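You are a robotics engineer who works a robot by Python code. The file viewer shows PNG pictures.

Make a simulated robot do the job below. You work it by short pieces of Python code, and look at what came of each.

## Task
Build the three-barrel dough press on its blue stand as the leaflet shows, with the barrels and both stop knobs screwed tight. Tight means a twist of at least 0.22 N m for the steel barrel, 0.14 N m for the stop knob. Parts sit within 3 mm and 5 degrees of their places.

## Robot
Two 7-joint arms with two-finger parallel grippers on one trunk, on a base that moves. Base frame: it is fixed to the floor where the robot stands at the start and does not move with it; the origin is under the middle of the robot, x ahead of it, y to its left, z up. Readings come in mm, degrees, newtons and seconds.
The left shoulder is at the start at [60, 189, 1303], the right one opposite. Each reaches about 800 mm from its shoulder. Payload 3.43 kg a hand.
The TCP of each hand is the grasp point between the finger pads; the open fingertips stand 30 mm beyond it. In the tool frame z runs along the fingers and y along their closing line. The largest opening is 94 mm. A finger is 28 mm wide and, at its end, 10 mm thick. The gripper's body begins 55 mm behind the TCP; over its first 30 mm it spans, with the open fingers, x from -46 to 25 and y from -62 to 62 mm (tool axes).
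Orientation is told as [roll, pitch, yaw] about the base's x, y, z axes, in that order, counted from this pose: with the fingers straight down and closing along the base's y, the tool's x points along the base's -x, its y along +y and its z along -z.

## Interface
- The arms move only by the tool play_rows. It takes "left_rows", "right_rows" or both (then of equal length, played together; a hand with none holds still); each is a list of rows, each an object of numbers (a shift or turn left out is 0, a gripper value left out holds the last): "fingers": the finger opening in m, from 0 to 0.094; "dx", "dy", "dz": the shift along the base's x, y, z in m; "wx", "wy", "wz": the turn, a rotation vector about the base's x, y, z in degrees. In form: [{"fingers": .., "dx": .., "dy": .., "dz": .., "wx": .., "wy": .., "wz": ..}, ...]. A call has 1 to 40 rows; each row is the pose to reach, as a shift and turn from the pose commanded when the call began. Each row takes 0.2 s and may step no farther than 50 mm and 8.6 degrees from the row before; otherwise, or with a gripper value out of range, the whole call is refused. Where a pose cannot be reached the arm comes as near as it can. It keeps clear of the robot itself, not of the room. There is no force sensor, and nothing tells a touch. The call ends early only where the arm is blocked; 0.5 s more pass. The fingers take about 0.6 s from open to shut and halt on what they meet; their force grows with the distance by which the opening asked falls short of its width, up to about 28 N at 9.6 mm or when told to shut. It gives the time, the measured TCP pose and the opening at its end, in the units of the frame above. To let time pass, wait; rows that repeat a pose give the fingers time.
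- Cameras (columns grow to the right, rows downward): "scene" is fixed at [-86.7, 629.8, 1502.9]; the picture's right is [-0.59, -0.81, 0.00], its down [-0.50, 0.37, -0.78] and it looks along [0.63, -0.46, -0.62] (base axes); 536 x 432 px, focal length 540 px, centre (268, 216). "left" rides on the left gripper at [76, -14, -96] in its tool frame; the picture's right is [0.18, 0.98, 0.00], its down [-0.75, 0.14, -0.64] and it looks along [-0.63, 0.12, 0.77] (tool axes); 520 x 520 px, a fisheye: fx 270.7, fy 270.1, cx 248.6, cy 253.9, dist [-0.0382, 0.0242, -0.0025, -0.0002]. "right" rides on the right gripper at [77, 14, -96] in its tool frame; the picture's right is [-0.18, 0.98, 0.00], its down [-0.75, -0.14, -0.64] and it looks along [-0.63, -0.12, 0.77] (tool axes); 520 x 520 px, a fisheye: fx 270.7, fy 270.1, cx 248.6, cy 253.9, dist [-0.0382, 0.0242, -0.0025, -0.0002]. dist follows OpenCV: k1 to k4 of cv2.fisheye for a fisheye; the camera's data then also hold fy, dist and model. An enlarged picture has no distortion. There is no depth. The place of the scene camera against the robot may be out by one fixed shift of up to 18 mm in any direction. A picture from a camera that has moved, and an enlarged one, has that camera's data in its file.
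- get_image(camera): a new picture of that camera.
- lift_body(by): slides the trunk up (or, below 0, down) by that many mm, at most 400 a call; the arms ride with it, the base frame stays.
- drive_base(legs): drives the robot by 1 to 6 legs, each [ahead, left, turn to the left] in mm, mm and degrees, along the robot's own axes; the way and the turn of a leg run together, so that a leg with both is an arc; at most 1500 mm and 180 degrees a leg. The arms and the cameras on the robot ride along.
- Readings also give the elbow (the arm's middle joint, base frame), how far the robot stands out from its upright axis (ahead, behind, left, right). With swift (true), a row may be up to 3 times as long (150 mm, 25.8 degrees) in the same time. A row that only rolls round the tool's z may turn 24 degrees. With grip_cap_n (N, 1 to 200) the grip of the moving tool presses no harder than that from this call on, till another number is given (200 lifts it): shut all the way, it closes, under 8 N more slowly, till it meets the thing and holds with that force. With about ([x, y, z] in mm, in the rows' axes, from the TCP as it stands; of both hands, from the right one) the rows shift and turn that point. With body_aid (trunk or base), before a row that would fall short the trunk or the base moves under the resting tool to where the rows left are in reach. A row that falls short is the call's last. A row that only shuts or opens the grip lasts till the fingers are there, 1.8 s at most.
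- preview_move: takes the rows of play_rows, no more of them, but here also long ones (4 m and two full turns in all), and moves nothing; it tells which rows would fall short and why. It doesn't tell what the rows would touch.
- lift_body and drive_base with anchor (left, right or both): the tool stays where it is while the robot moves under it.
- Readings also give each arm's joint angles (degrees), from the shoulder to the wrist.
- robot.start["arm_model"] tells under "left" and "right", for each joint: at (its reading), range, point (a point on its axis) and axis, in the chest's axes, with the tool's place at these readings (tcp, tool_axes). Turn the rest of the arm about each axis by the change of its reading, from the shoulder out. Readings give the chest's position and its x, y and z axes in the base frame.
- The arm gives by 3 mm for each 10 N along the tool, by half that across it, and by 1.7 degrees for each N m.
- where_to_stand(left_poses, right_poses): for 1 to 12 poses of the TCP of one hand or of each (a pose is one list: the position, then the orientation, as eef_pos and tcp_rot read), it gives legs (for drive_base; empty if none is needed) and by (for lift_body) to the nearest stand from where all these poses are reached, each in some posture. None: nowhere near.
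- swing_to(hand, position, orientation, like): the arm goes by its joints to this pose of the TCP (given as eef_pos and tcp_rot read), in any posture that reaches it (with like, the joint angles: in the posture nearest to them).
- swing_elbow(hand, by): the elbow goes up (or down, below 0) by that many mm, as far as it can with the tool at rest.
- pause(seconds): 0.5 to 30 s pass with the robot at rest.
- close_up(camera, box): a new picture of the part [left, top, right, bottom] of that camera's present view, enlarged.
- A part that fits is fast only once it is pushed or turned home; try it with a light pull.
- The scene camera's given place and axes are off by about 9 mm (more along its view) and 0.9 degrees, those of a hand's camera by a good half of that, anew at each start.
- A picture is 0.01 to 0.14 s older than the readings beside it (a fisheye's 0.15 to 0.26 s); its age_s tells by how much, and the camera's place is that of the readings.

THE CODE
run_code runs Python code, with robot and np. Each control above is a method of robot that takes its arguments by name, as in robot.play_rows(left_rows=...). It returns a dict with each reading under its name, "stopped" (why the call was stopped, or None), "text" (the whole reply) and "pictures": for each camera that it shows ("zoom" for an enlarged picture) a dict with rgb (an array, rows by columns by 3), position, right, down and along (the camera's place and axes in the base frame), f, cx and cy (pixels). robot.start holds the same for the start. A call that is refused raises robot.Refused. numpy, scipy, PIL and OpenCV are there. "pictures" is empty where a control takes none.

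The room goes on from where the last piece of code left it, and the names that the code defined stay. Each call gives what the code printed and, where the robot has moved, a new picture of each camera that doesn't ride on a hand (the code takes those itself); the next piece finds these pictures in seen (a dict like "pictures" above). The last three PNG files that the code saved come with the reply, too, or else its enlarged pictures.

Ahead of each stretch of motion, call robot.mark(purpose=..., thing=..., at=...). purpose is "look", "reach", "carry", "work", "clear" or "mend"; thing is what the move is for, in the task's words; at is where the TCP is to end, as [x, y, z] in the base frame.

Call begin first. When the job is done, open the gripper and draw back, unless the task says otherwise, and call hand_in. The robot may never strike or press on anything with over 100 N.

Request:
begin()

```text
The code runs in /workdir/runs/start0.
t: 0.0
left_eef_pos: [379.3, 166.3, 1143.4]
left_tcp_rot: [-0.1, 0.0, 0.1]
left_width: 94.0
left_joint angles: [-4.0, 14.1, 20.4, 116.7, 0.1, 28.8, 3.9]
left_elbow: [216.0, 177.6, 1567.5]
right_eef_pos: [335.0, -103.6, 1060.5]
right_tcp_rot: [0.0, 0.1, 0.0]
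right_width: 94.0
right_joint angles: [-17.3, 20.9, 29.3, 118.9, 0.0, 10.8, 17.3]
right_elbow: [251.5, -128.9, 1523.4]
trunk travel left (down, up): [-875.0, 115.0]
robot x, y, heading: [-1.3, -2.3, -0.2]
stands out: [425.0, 230.0, 259.0, 271.0]
chest position: [2.4, 0.2, 1303.3]
chest axes: [[1.0, 0.0, -0.0013], [0.0, 1.0, -0.0002], [0.0013, 0.0002, 1.0]]
at 0 s; pictures: scene
```

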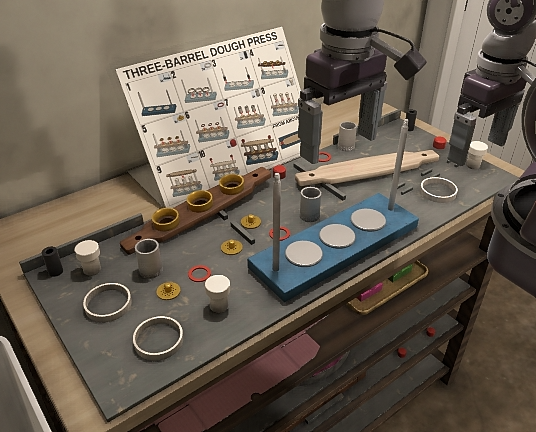

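```python
from PIL import Image
import json
print(robot.start.keys())
print(robot.start['arm_model'])
def save(p,name,scale=1):
    im=Image.fromarray(p['rgb'])
    if scale!=1: im=im.resize((int(im.width*scale),int(im.height*scale)),Image.LANCZOS)
    im.save(name)
r=robot.close_up(camera='scene',box=[110,20,320,210])
z=r['pictures']['zoom']; print({k:v for k,v in z.items() if k!='rgb'}, z['rgb'].shape)
save(z,'a.png')
r=robot.get_image(camera='left'); L0=r['pictures']['left']; save(L0,'b.png',2)
r=robot.get_image(camera='right'); R0=r['pictures']['right']; save(R0,'c.png',2)
print({k:v for k,v in L0.items() if k!='rgb'})
print(r['text'])
```

```text
dict_keys(['stopped', 'text', 't', 'left_eef_pos', 'left_tcp_rot', 'left_width', 'left_joint angles', 'left_elbow', 'right_eef_pos', 'right_tcp_rot', 'right_width', 'right_joint angles', 'right_elbow', 'trunk travel left (down, up)', 'robot x, y, heading', 'stands out', 'chest position', 'chest axes', 'pictures', 'arm_model'])
{'left': {'at': [-3.98, 14.08, 20.35, 116.69, 0.06, 28.8, 3.92], 'range': [[-129.0, 129.0], [-18.0, 155.0], [-26.0, 95.0], [2.0, 147.0], [-164.0, 164.0], [-115.0, 55.0], [-172.0, 172.0]], 'point': [[58.4, 188.6, -99.5], [58.3, 188.5, 0.5], [96.6, 185.8, 154.6], [214.5, 177.6, 266.1], [286.6, 172.6, 207.1], [375.4, 166.5, 46.2], [375.6, 166.4, -23.8]], 'axis': [[-0.0013, -0.0002, 1.0], [0.0694, 0.9976, 0.0003], [0.0694, 0.9976, 0.0003], [0.0694, 0.9976, 0.0003], [-0.4829, 0.0333, 0.875], [0.0685, 0.9976, -0.0002], [-0.0026, 0.0004, 1.0]], 'slides': [False, False, False, False, False, False, False], 'tcp': [375.9, 166.4, -158.8], 'tool_axes': [[-1.0, 0.0002, -0.0026], [0.0002, 1.0, -0.0004], [0.0026, -0.0004, -1.0]]}, 'right': {'at': [-17.27, 20.92, 29.33, 118.91, -0.03, 10.81, 17.29], 'range': [[-129.0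, 129.0], [-18.0, 155.0], [-26.0, 95.0], [2.0, 147.0], [-164.0, 164.0], [-115.0, 55.0], [-172.0, 172.0]], 'point': [[58.4, -189.1, -99.6], [58.3, -189.1, 0.4], [112.2, -172.3, 148.8], [249.8, -129.5, 223.9], [298.0, -114.5, 145.4], [331.3, -104.2, -35.2], [331.4, -104.2, -105.2]], 'axis': [[0.0013, 0.0002, -1.0], [-0.2969, 0.9549, -0.0002], [-0.2969, 0.9549, -0.0002], [-0.2969, 0.9549, -0.0002], [0.1808, 0.056, -0.9819], [-0.2974, 0.9548, -0.0003], [0.0018, 0.0002, -1.0]], 'slides': [False, False, False, False, False, False, False], 'tcp': [331.6, -104.2, -240.2], 'tool_axes': [[-1.0, -0.0002, -0.0018], [-0.0002, 1.0, 0.0002], [0.0018, 0.0002, -1.0]]}}
{'position': array([ -86.7,  629.8, 1502.9]), 'right': array([-0.5879, -0.809 ,  0.    ]), 'down': array([-0.5044,  0.3666, -0.7818]), 'along': array([ 0.6324, -0.4596, -0.6235]), 'f': 1227.3, 'cx': 388.5, 'cy': 445.6, 'age_s': 0.109} (432, 536, 3)
{'position': array([ 302.7,  152.5, 1238.4]), 'right': array([-0.1841,  0.9829, -0.0018]), 'down': array([0.7544, 0.1424, 0.6407]), 'along': array([ 0.6301,  0.1167, -0.7677]), 'f': 270.7, 'cx': 248.6, 'cy': 253.9, 'fy': 270.1, 'dist': array([-0.0382,  0.0242, -0.0025, -0.0002]), 'model': 'fisheye', 'age_s': 0.18}
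taken
at 0 s; pictures: a.png, b.png, c.png
```

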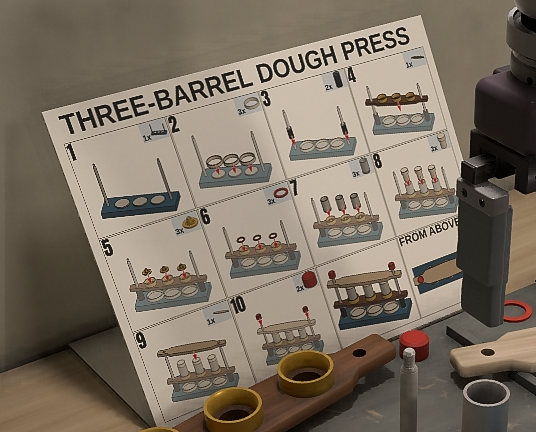

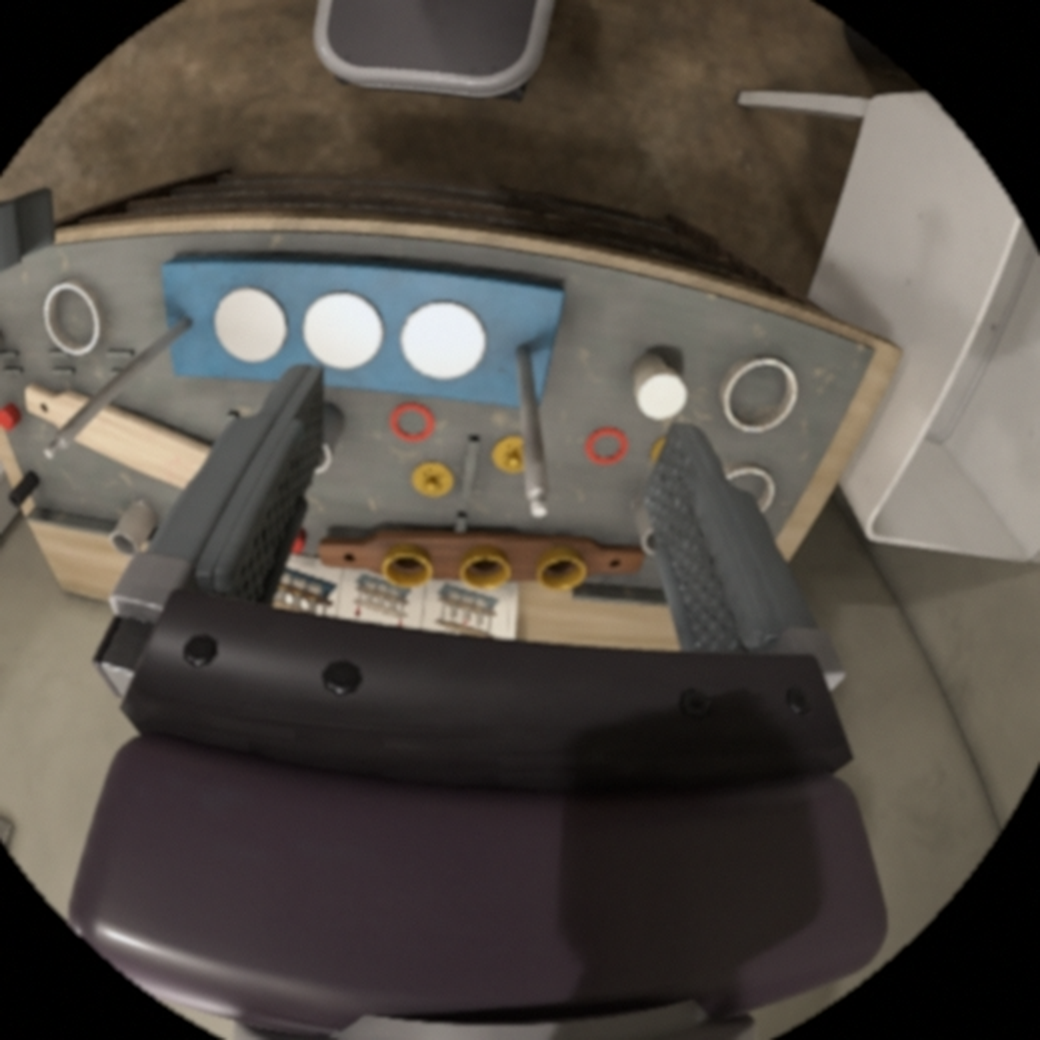

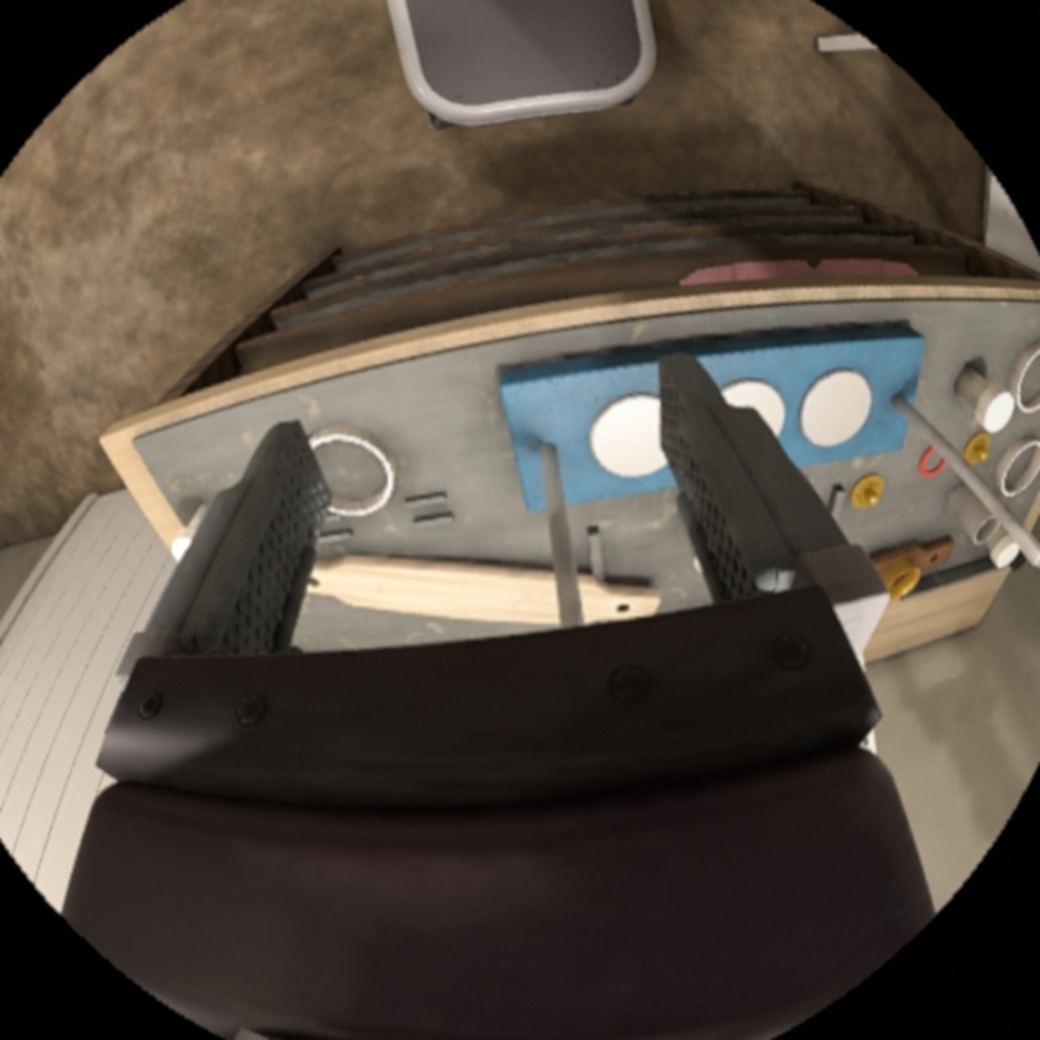

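```python
def zoom(cam,box,name=None,scale=2):
    r=robot.close_up(camera=cam,box=[int(b) for b in box])
    z=r['pictures']['zoom']
    if name: save(z,name,scale)
    return z
zoom('scene',[120,65,210,137],'a.png')
zoom('scene',[205,40,295,112],'b.png')
zoom('scene',[140,105,230,177],'c.png')
```

```text
at 0 s; pictures: a.png, b.png, c.png
```

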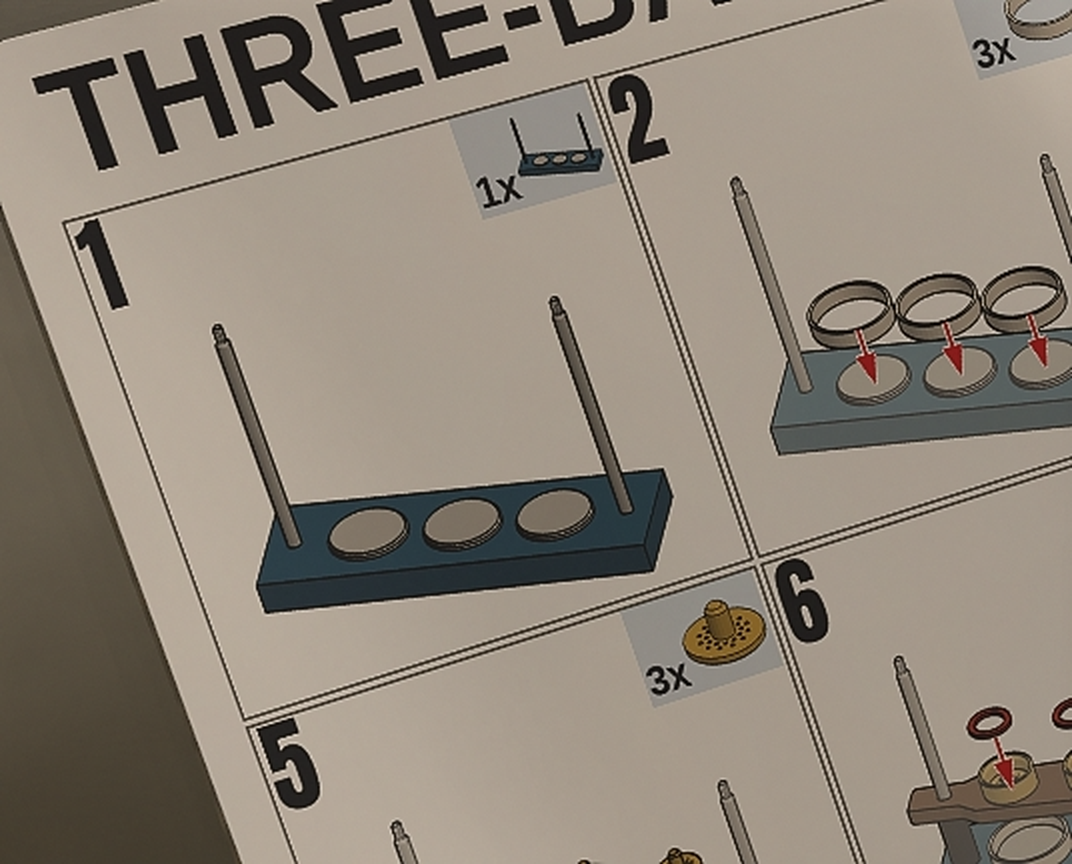

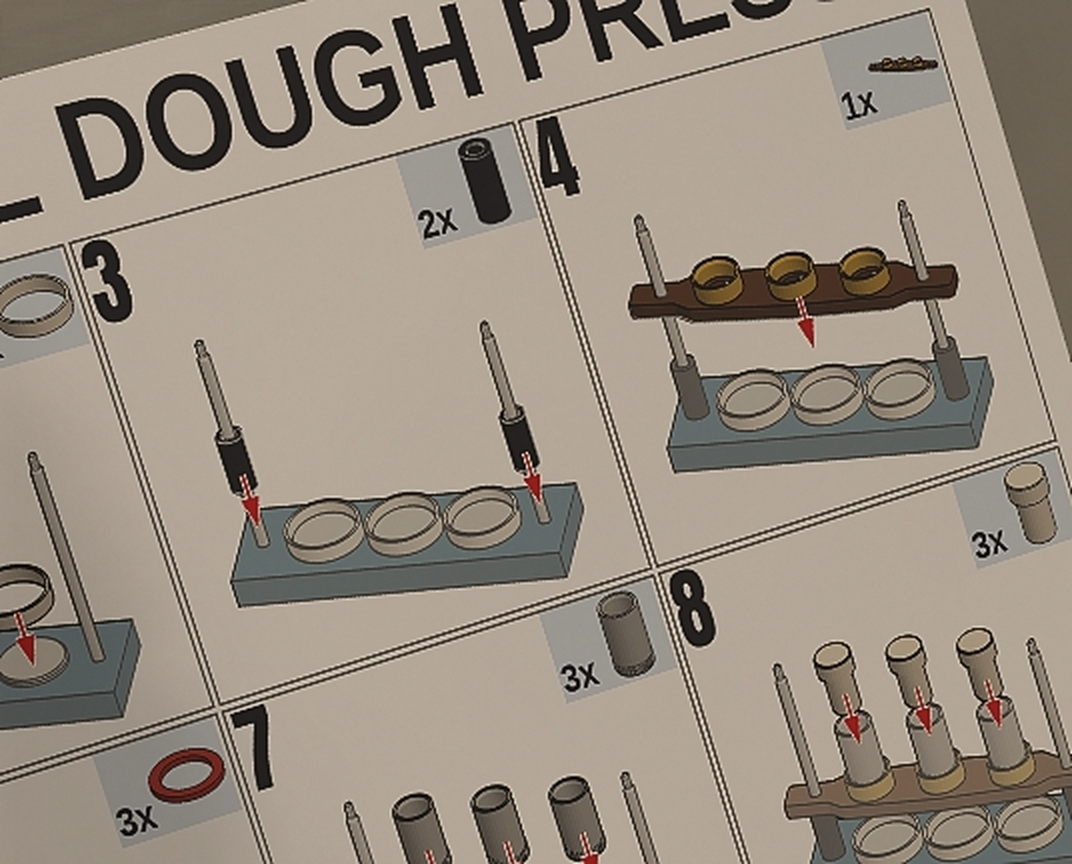

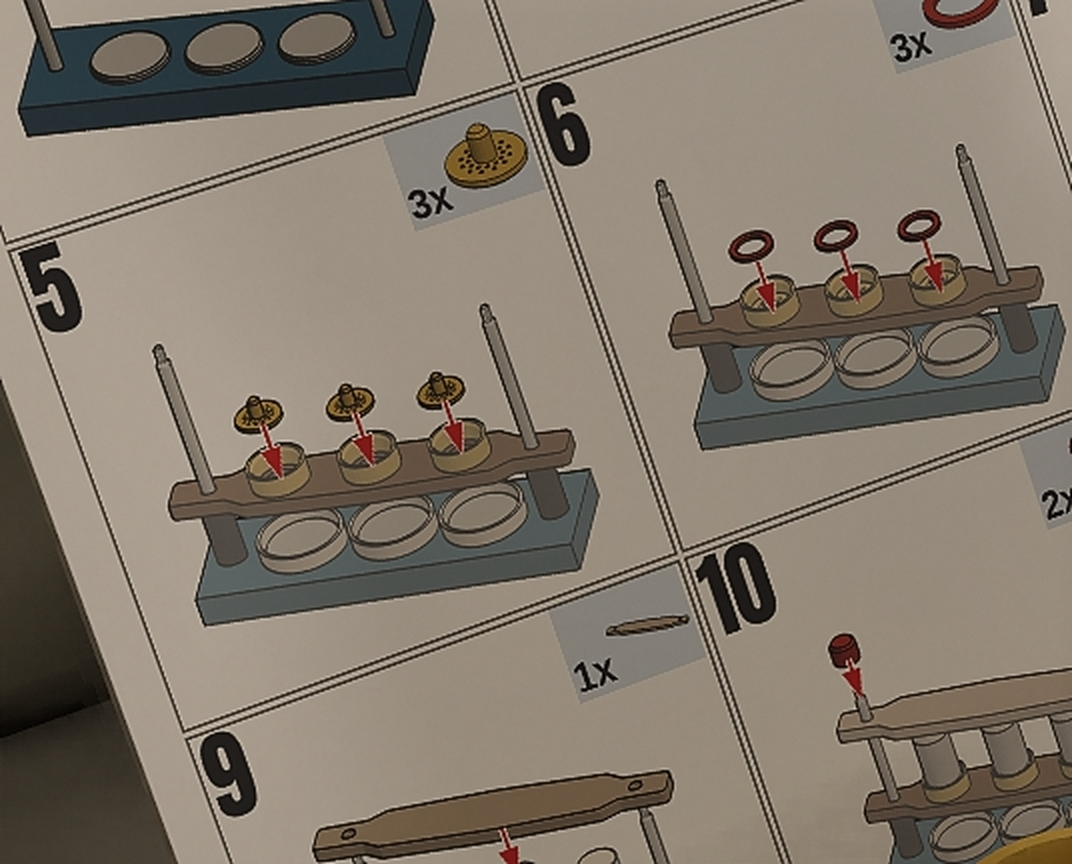

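```python
zoom('scene',[220,80,310,152],'a.png')
zoom('scene',[150,140,240,212],'b.png')
zoom('scene',[225,112,315,184],'c.png')
```

```text
at 0 s; pictures: a.png, b.png, c.png
```

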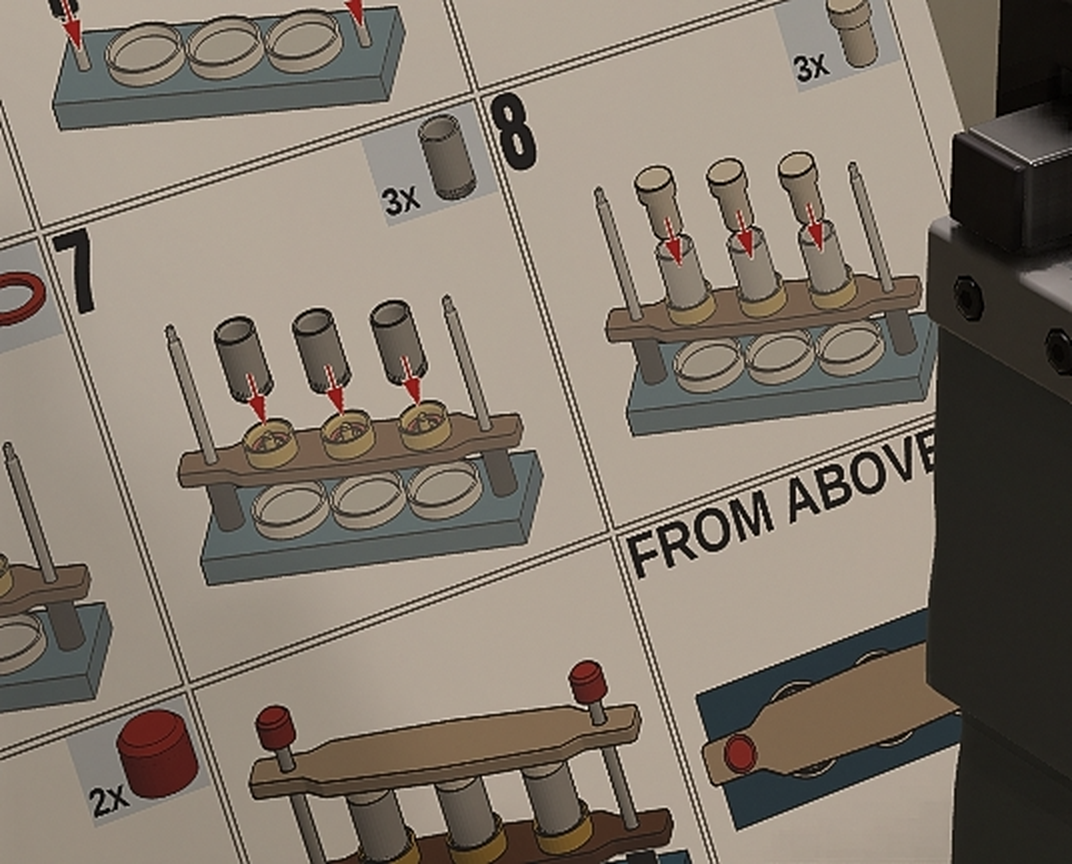

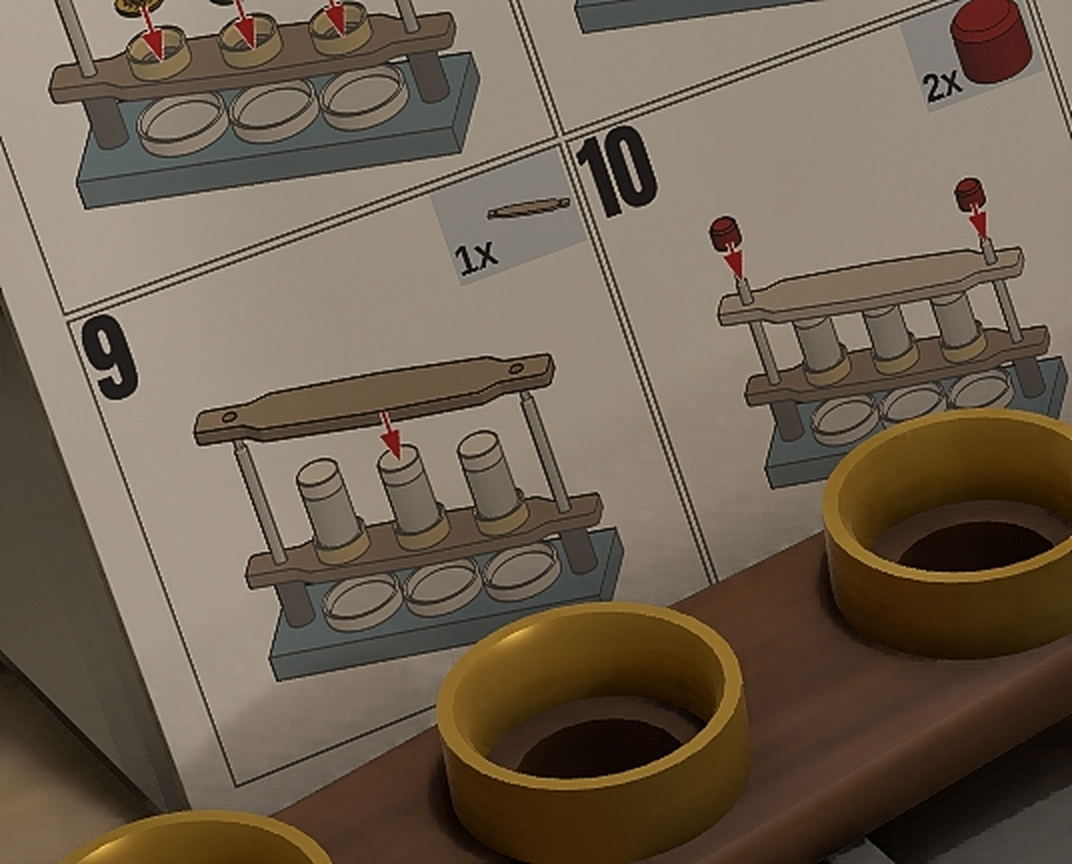

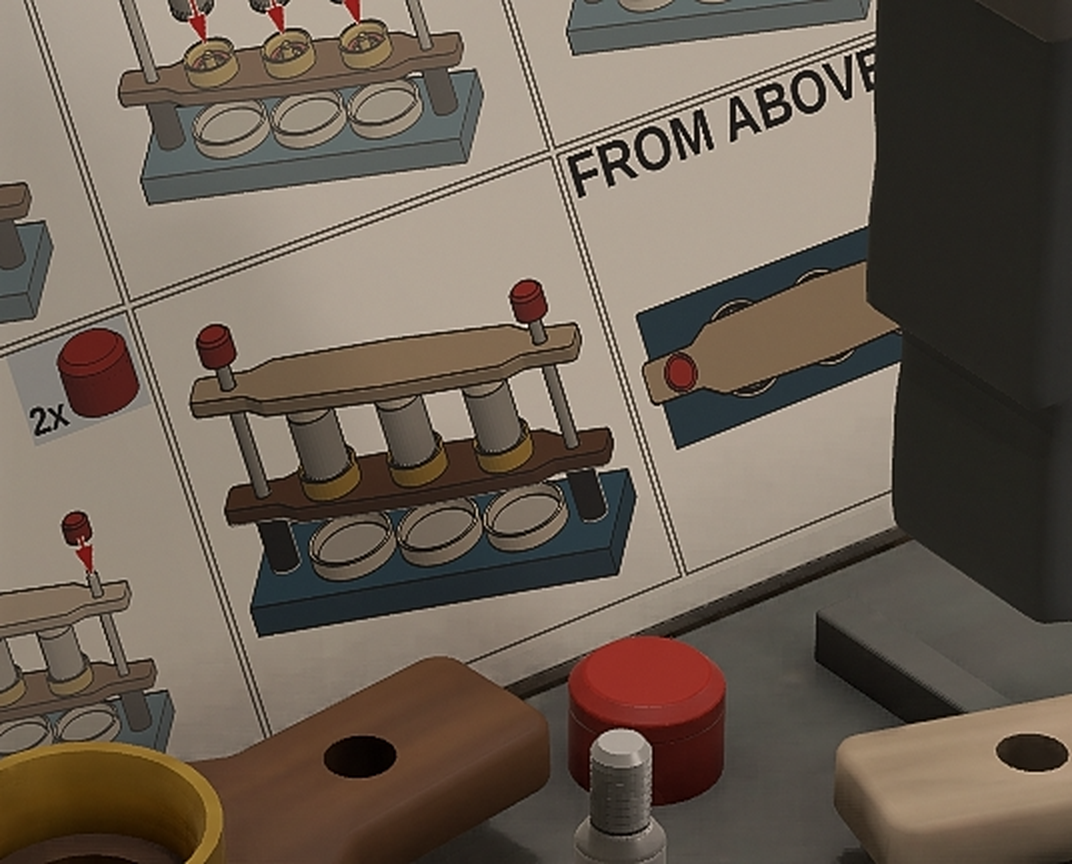

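```python
zoom('scene',[20,215,200,365],'a.png')
zoom('scene',[150,165,330,315],'b.png')
zoom('scene',[320,90,500,240],'c.png')
```

```text
at 0 s; pictures: a.png, b.png, c.png
```

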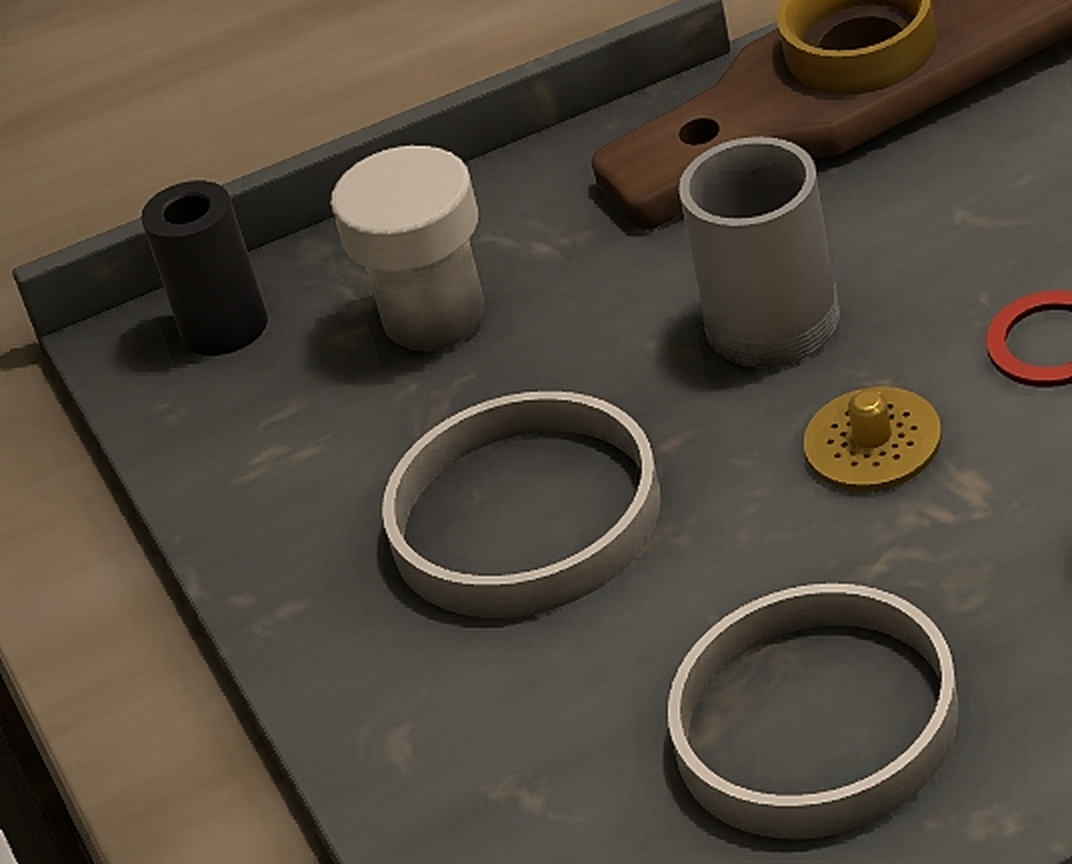

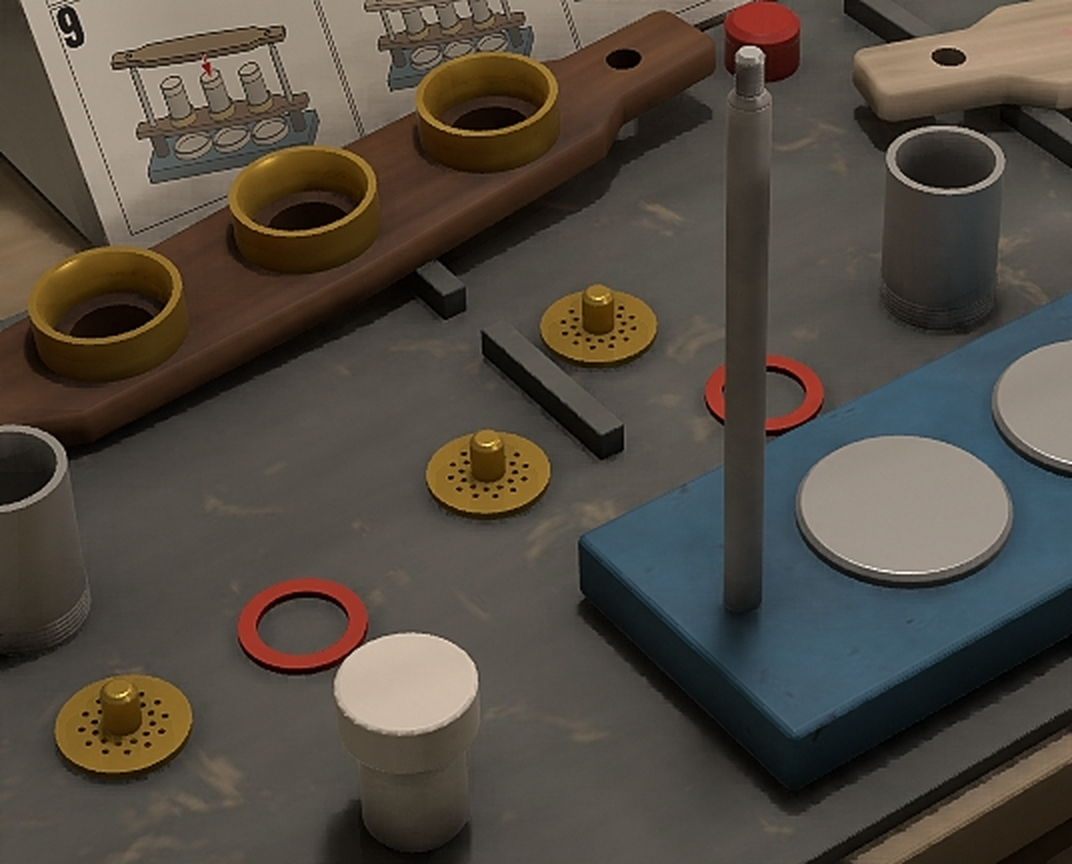

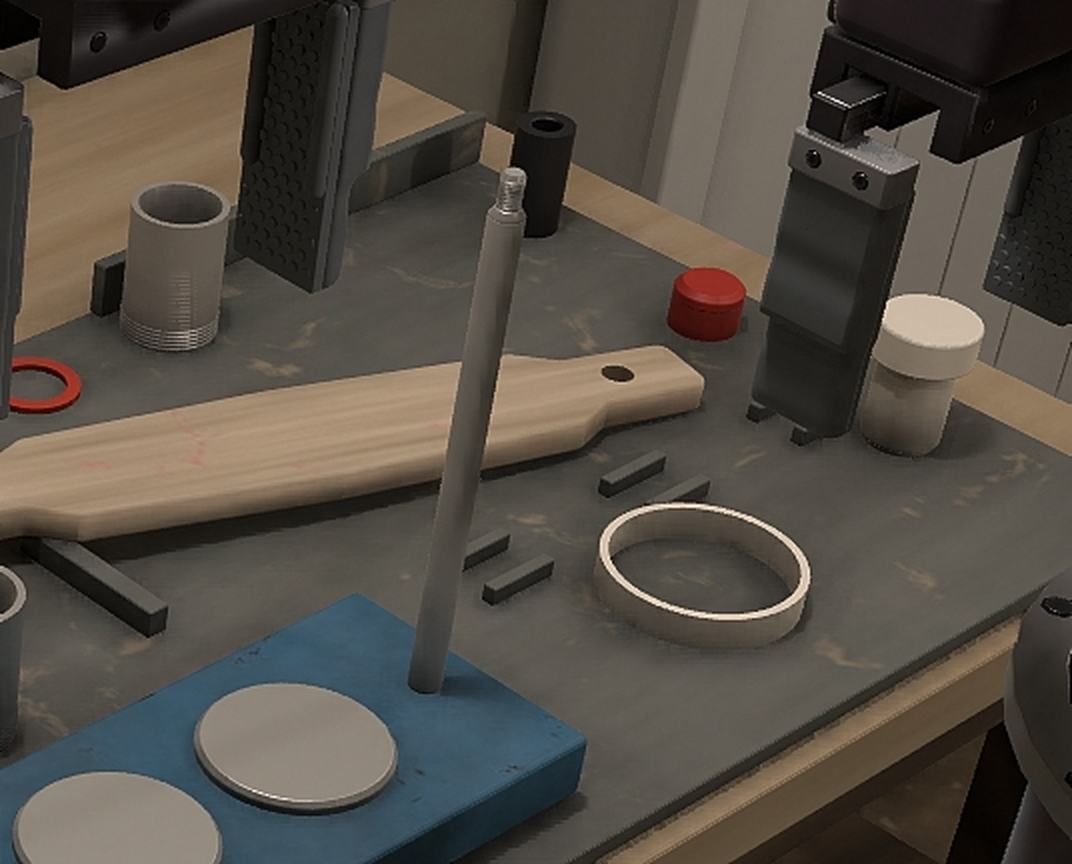

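```python
import time, os
z1=zoom('left',[60,110,200,250],'a.png')
z2=zoom('left',[180,120,320,260],'b.png')
z3=zoom('left',[290,150,430,290],'c.png')
for z in (z1,z2,z3): print({k:v for k,v in z.items() if k!='rgb'},z['rgb'].shape)
print(os.listdir('.'))
```

```text
{'position': array([ 302.7,  152.5, 1238.4]), 'right': array([-0.1841,  0.9829, -0.0018]), 'down': array([0.7544, 0.1424, 0.6407]), 'along': array([ 0.6301,  0.1167, -0.7677]), 'f': 648.2, 'cx': 637.6, 'cy': 508.4, 'age_s': 0.18} (520, 520, 3)
{'position': array([ 302.7,  152.5, 1238.4]), 'right': array([-0.1841,  0.9829, -0.0018]), 'down': array([0.7544, 0.1424, 0.6407]), 'along': array([ 0.6301,  0.1167, -0.7677]), 'f': 887.6, 'cx': 254.2, 'cy': 499.1, 'age_s': 0.18} (520, 520, 3)
{'position': array([ 302.7,  152.5, 1238.4]), 'right': array([-0.1841,  0.9829, -0.0018]), 'down': array([0.7544, 0.1424, 0.6407]), 'along': array([ 0.6301,  0.1167, -0.7677]), 'f': 731.8, 'cx': -113.6, 'cy': 382.3, 'age_s': 0.18} (520, 520, 3)
['now.json', '.link', '.new', 'a.png', '.mark', 'c.png', '.shown', 'printed.txt', 'pics', 'b.png']
at 0 s; pictures: a.png, b.png, c.png
```

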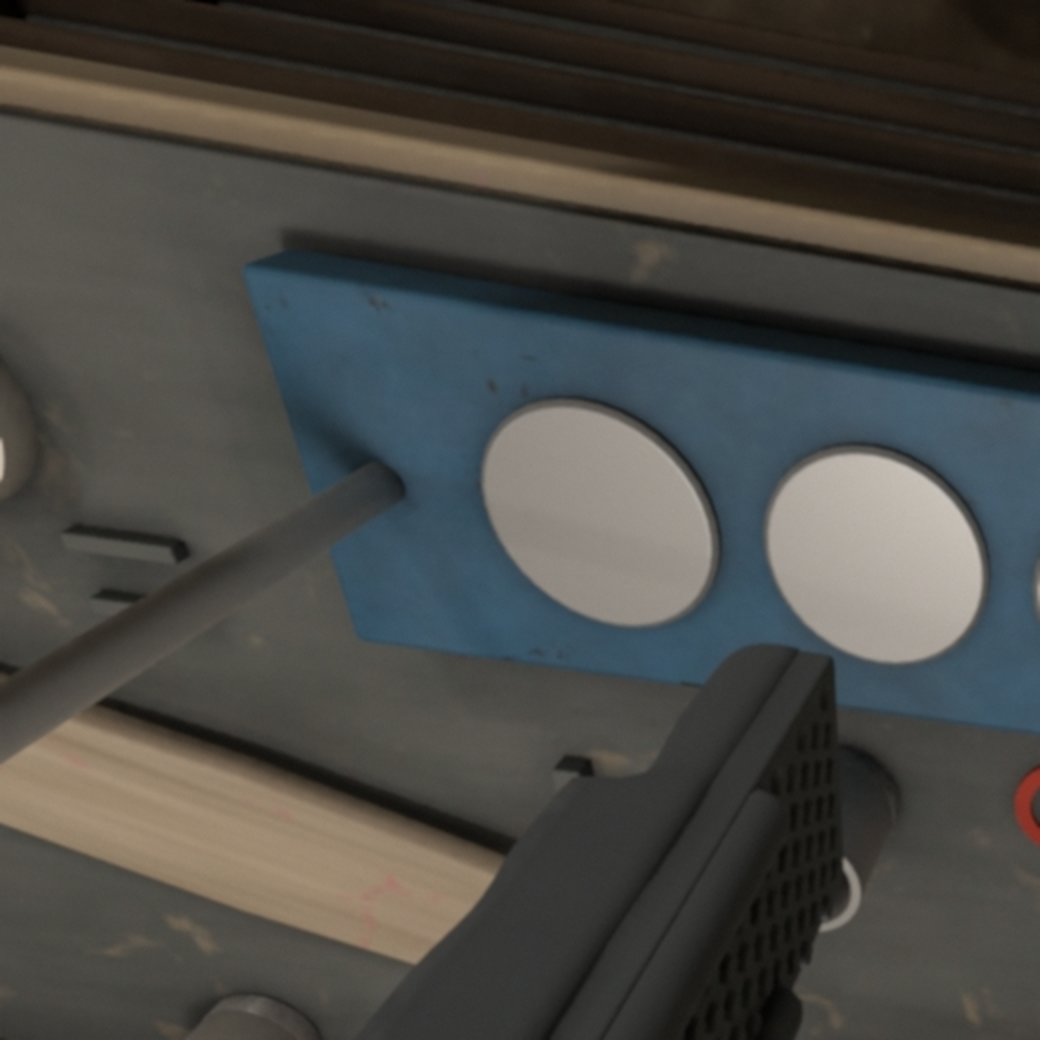

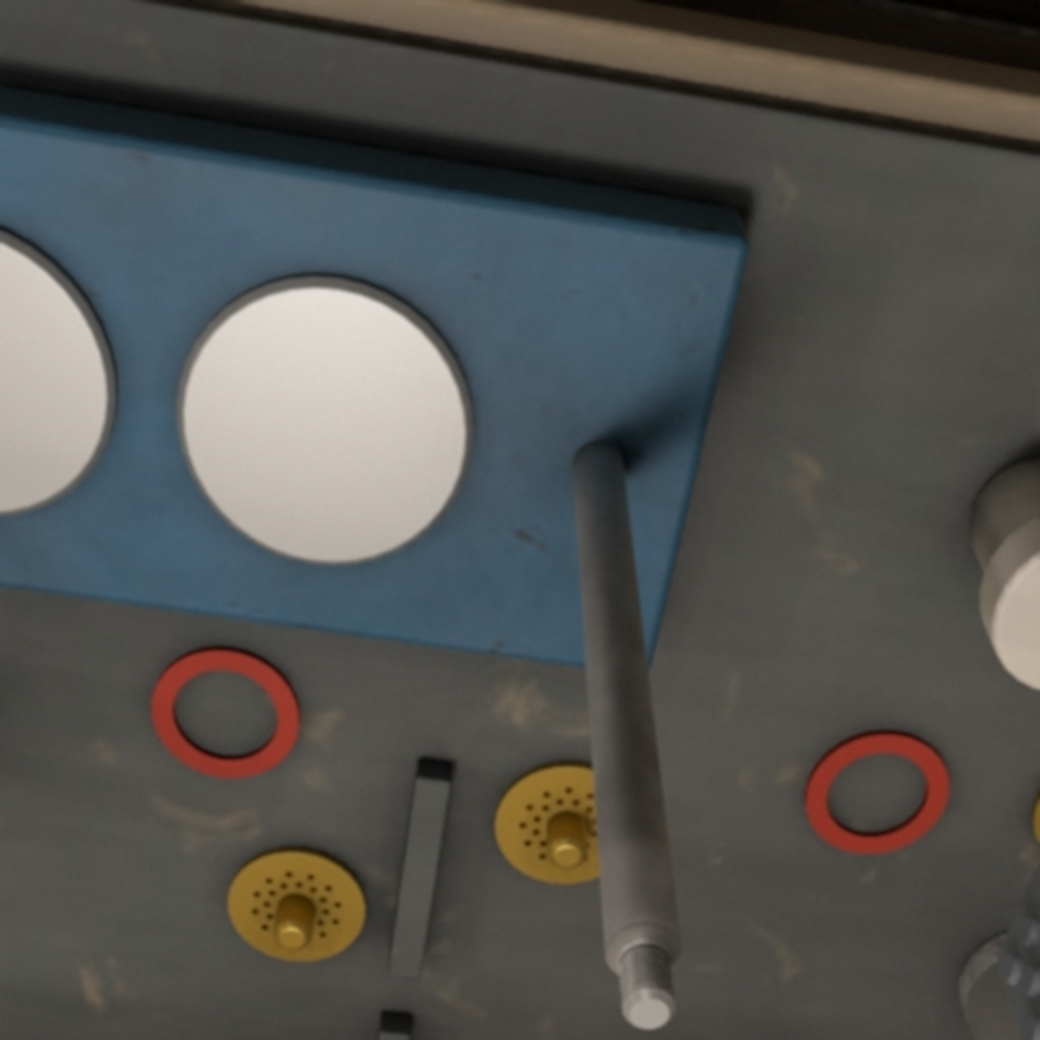

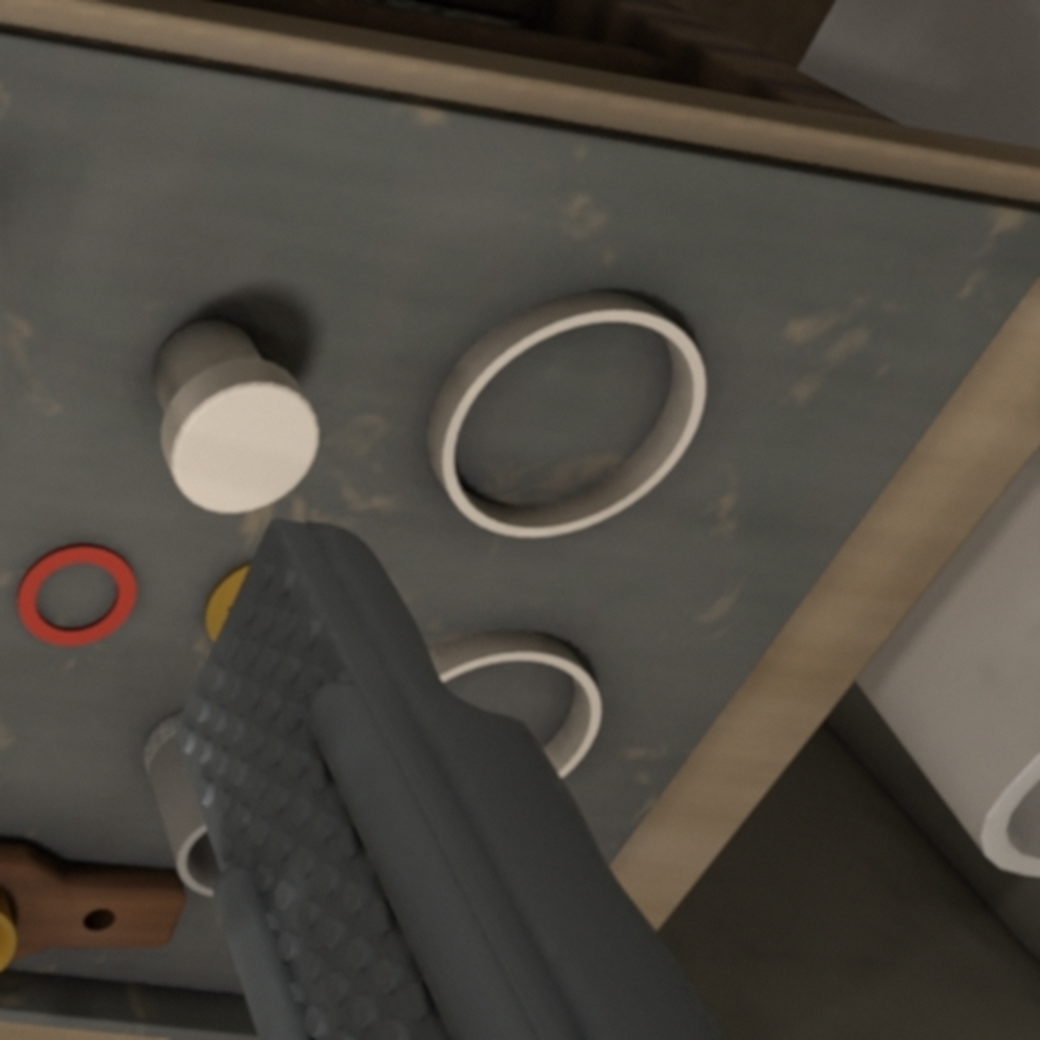

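```python
lib=r'''
import numpy as np, cv2, pickle
from PIL import Image, ImageDraw
from scipy.spatial.transform import Rotation as Rot
from scipy.optimize import least_squares
from scipy import ndimage as ndi
R0m=np.diag([-1.,1.,-1.])
def rpy2R(r):
    return Rot.from_euler('xyz',r,degrees=True).as_matrix()@R0m
def R2rpy(R):
    return Rot.from_matrix(R@R0m.T).as_euler('xyz',degrees=True)
CAL={'left':np.zeros(6),'right':np.zeros(6),'scene':np.zeros(6)}   # rotvec(deg) in cam axes, shift in cam axes
def campose(s,cal=None):
    R=np.array([s['right'],s['down'],s['along']],float).T
    u,_,vt=np.linalg.svd(R); R=u@vt
    c=(cal or CAL)[s['cam']]
    p=np.array(s['position'],float)+R@c[3:6]
    R=R@Rot.from_rotvec(np.radians(c[:3])).as_matrix()
    if 'adj' in s:
        a=s['adj']; R=Rot.from_rotvec(np.radians(a[:3])).as_matrix()@R; p=p+a[3:]
    return R,p
def proj(s,P,cal=None):
    R,p=campose(s,cal); Q=(np.asarray(P,float)-p)@R
    if s.get('model')=='fisheye':
        r=np.hypot(Q[...,0],Q[...,1]); th=np.arctan2(r,Q[...,2]); k=s['dist']
        td=th*(1+k[0]*th**2+k[1]*th**4+k[2]*th**6+k[3]*th**8); sc=td/np.maximum(r,1e-9)
        return np.stack([s['f']*Q[...,0]*sc+s['cx'],s['fy']*Q[...,1]*sc+s['cy']],-1)
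    return np.stack([s['f']*Q[...,0]/Q[...,2]+s['cx'],s.get('fy',s['f'])*Q[...,1]/Q[...,2]+s['cy']],-1)
def ray(s,uv,cal=None):
    R,p=campose(s,cal); uv=np.asarray(uv,float)
    x=(uv[...,0]-s['cx'])/s['f']; y=(uv[...,1]-s['cy'])/s.get('fy',s['f'])
    if s.get('model')=='fisheye':
        td=np.hypot(x,y); th=td.copy(); k=s['dist']
        for i in range(20): th=td/(1+k[0]*th**2+k[1]*th**4+k[2]*th**6+k[3]*th**8)
        sc=np.sin(th)/np.maximum(td,1e-9); d=np.stack([x*sc,y*sc,np.cos(th)],-1)
    else:
        d=np.stack([x,y,np.ones_like(x)],-1); d/=np.linalg.norm(d,axis=-1,keepdims=True)
    return p,d@R.T
def onz(s,uv,z,cal=None):
    p,d=ray(s,uv,cal); t=(z-p[2])/d[...,2]
    return p+d*t[...,None]
def tri(obs,cal=None):
    A=np.zeros((3,3));b=np.zeros(3);L=[]
    for s,uv in obs:
        p,d=ray(s,uv,cal); M=np.eye(3)-np.outer(d,d); A+=M;b+=M@p;L.append((p,M))
    X=np.linalg.solve(A,b)
    return X,[round(float(np.linalg.norm(M@(X-p))),2) for p,M in L]
'''
open('lib.py','w').write(lib); exec(lib)
SH=[]
def zoom(cam,box,name=None,scale=2):
    r=robot.close_up(camera=cam,box=[int(round(b)) for b in box])
    z=dict(r['pictures']['zoom']); z['cam']=cam; z['box']=box; z['id']=len(SH); z['st']=dict(ST); SH.append(z)
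    if name: save(z,name,scale)
    return z
def shot(cam,name=None,scale=2):
    r=robot.get_image(camera=cam)
    z=dict(r['pictures'][cam]); z['cam']=cam; z['id']=len(SH); z['st']=dict(ST); SH.append(z)
    if name: save(z,name,scale)
    return z
ST={k:v for k,v in robot.start.items() if k not in('pictures','text','arm_model')}
for z in (z1,z2,z3): z['cam']='left'; z['st']=dict(ST); z['id']=len(SH); SH.append(z)
L0=shot('left');R0=shot('right');S0=shot('scene')
z4=zoom('right',[230,150,370,290],'a.png')
z5=zoom('right',[360,150,500,290],'b.png')
z6=zoom('right',[120,190,260,330],'c.png')
r=robot.get_image(camera='left'); print(r.keys())
```

```text
dict_keys(['stopped', 'text', 'taken', 'pictures'])
at 0 s; pictures: a.png, b.png, c.png
```

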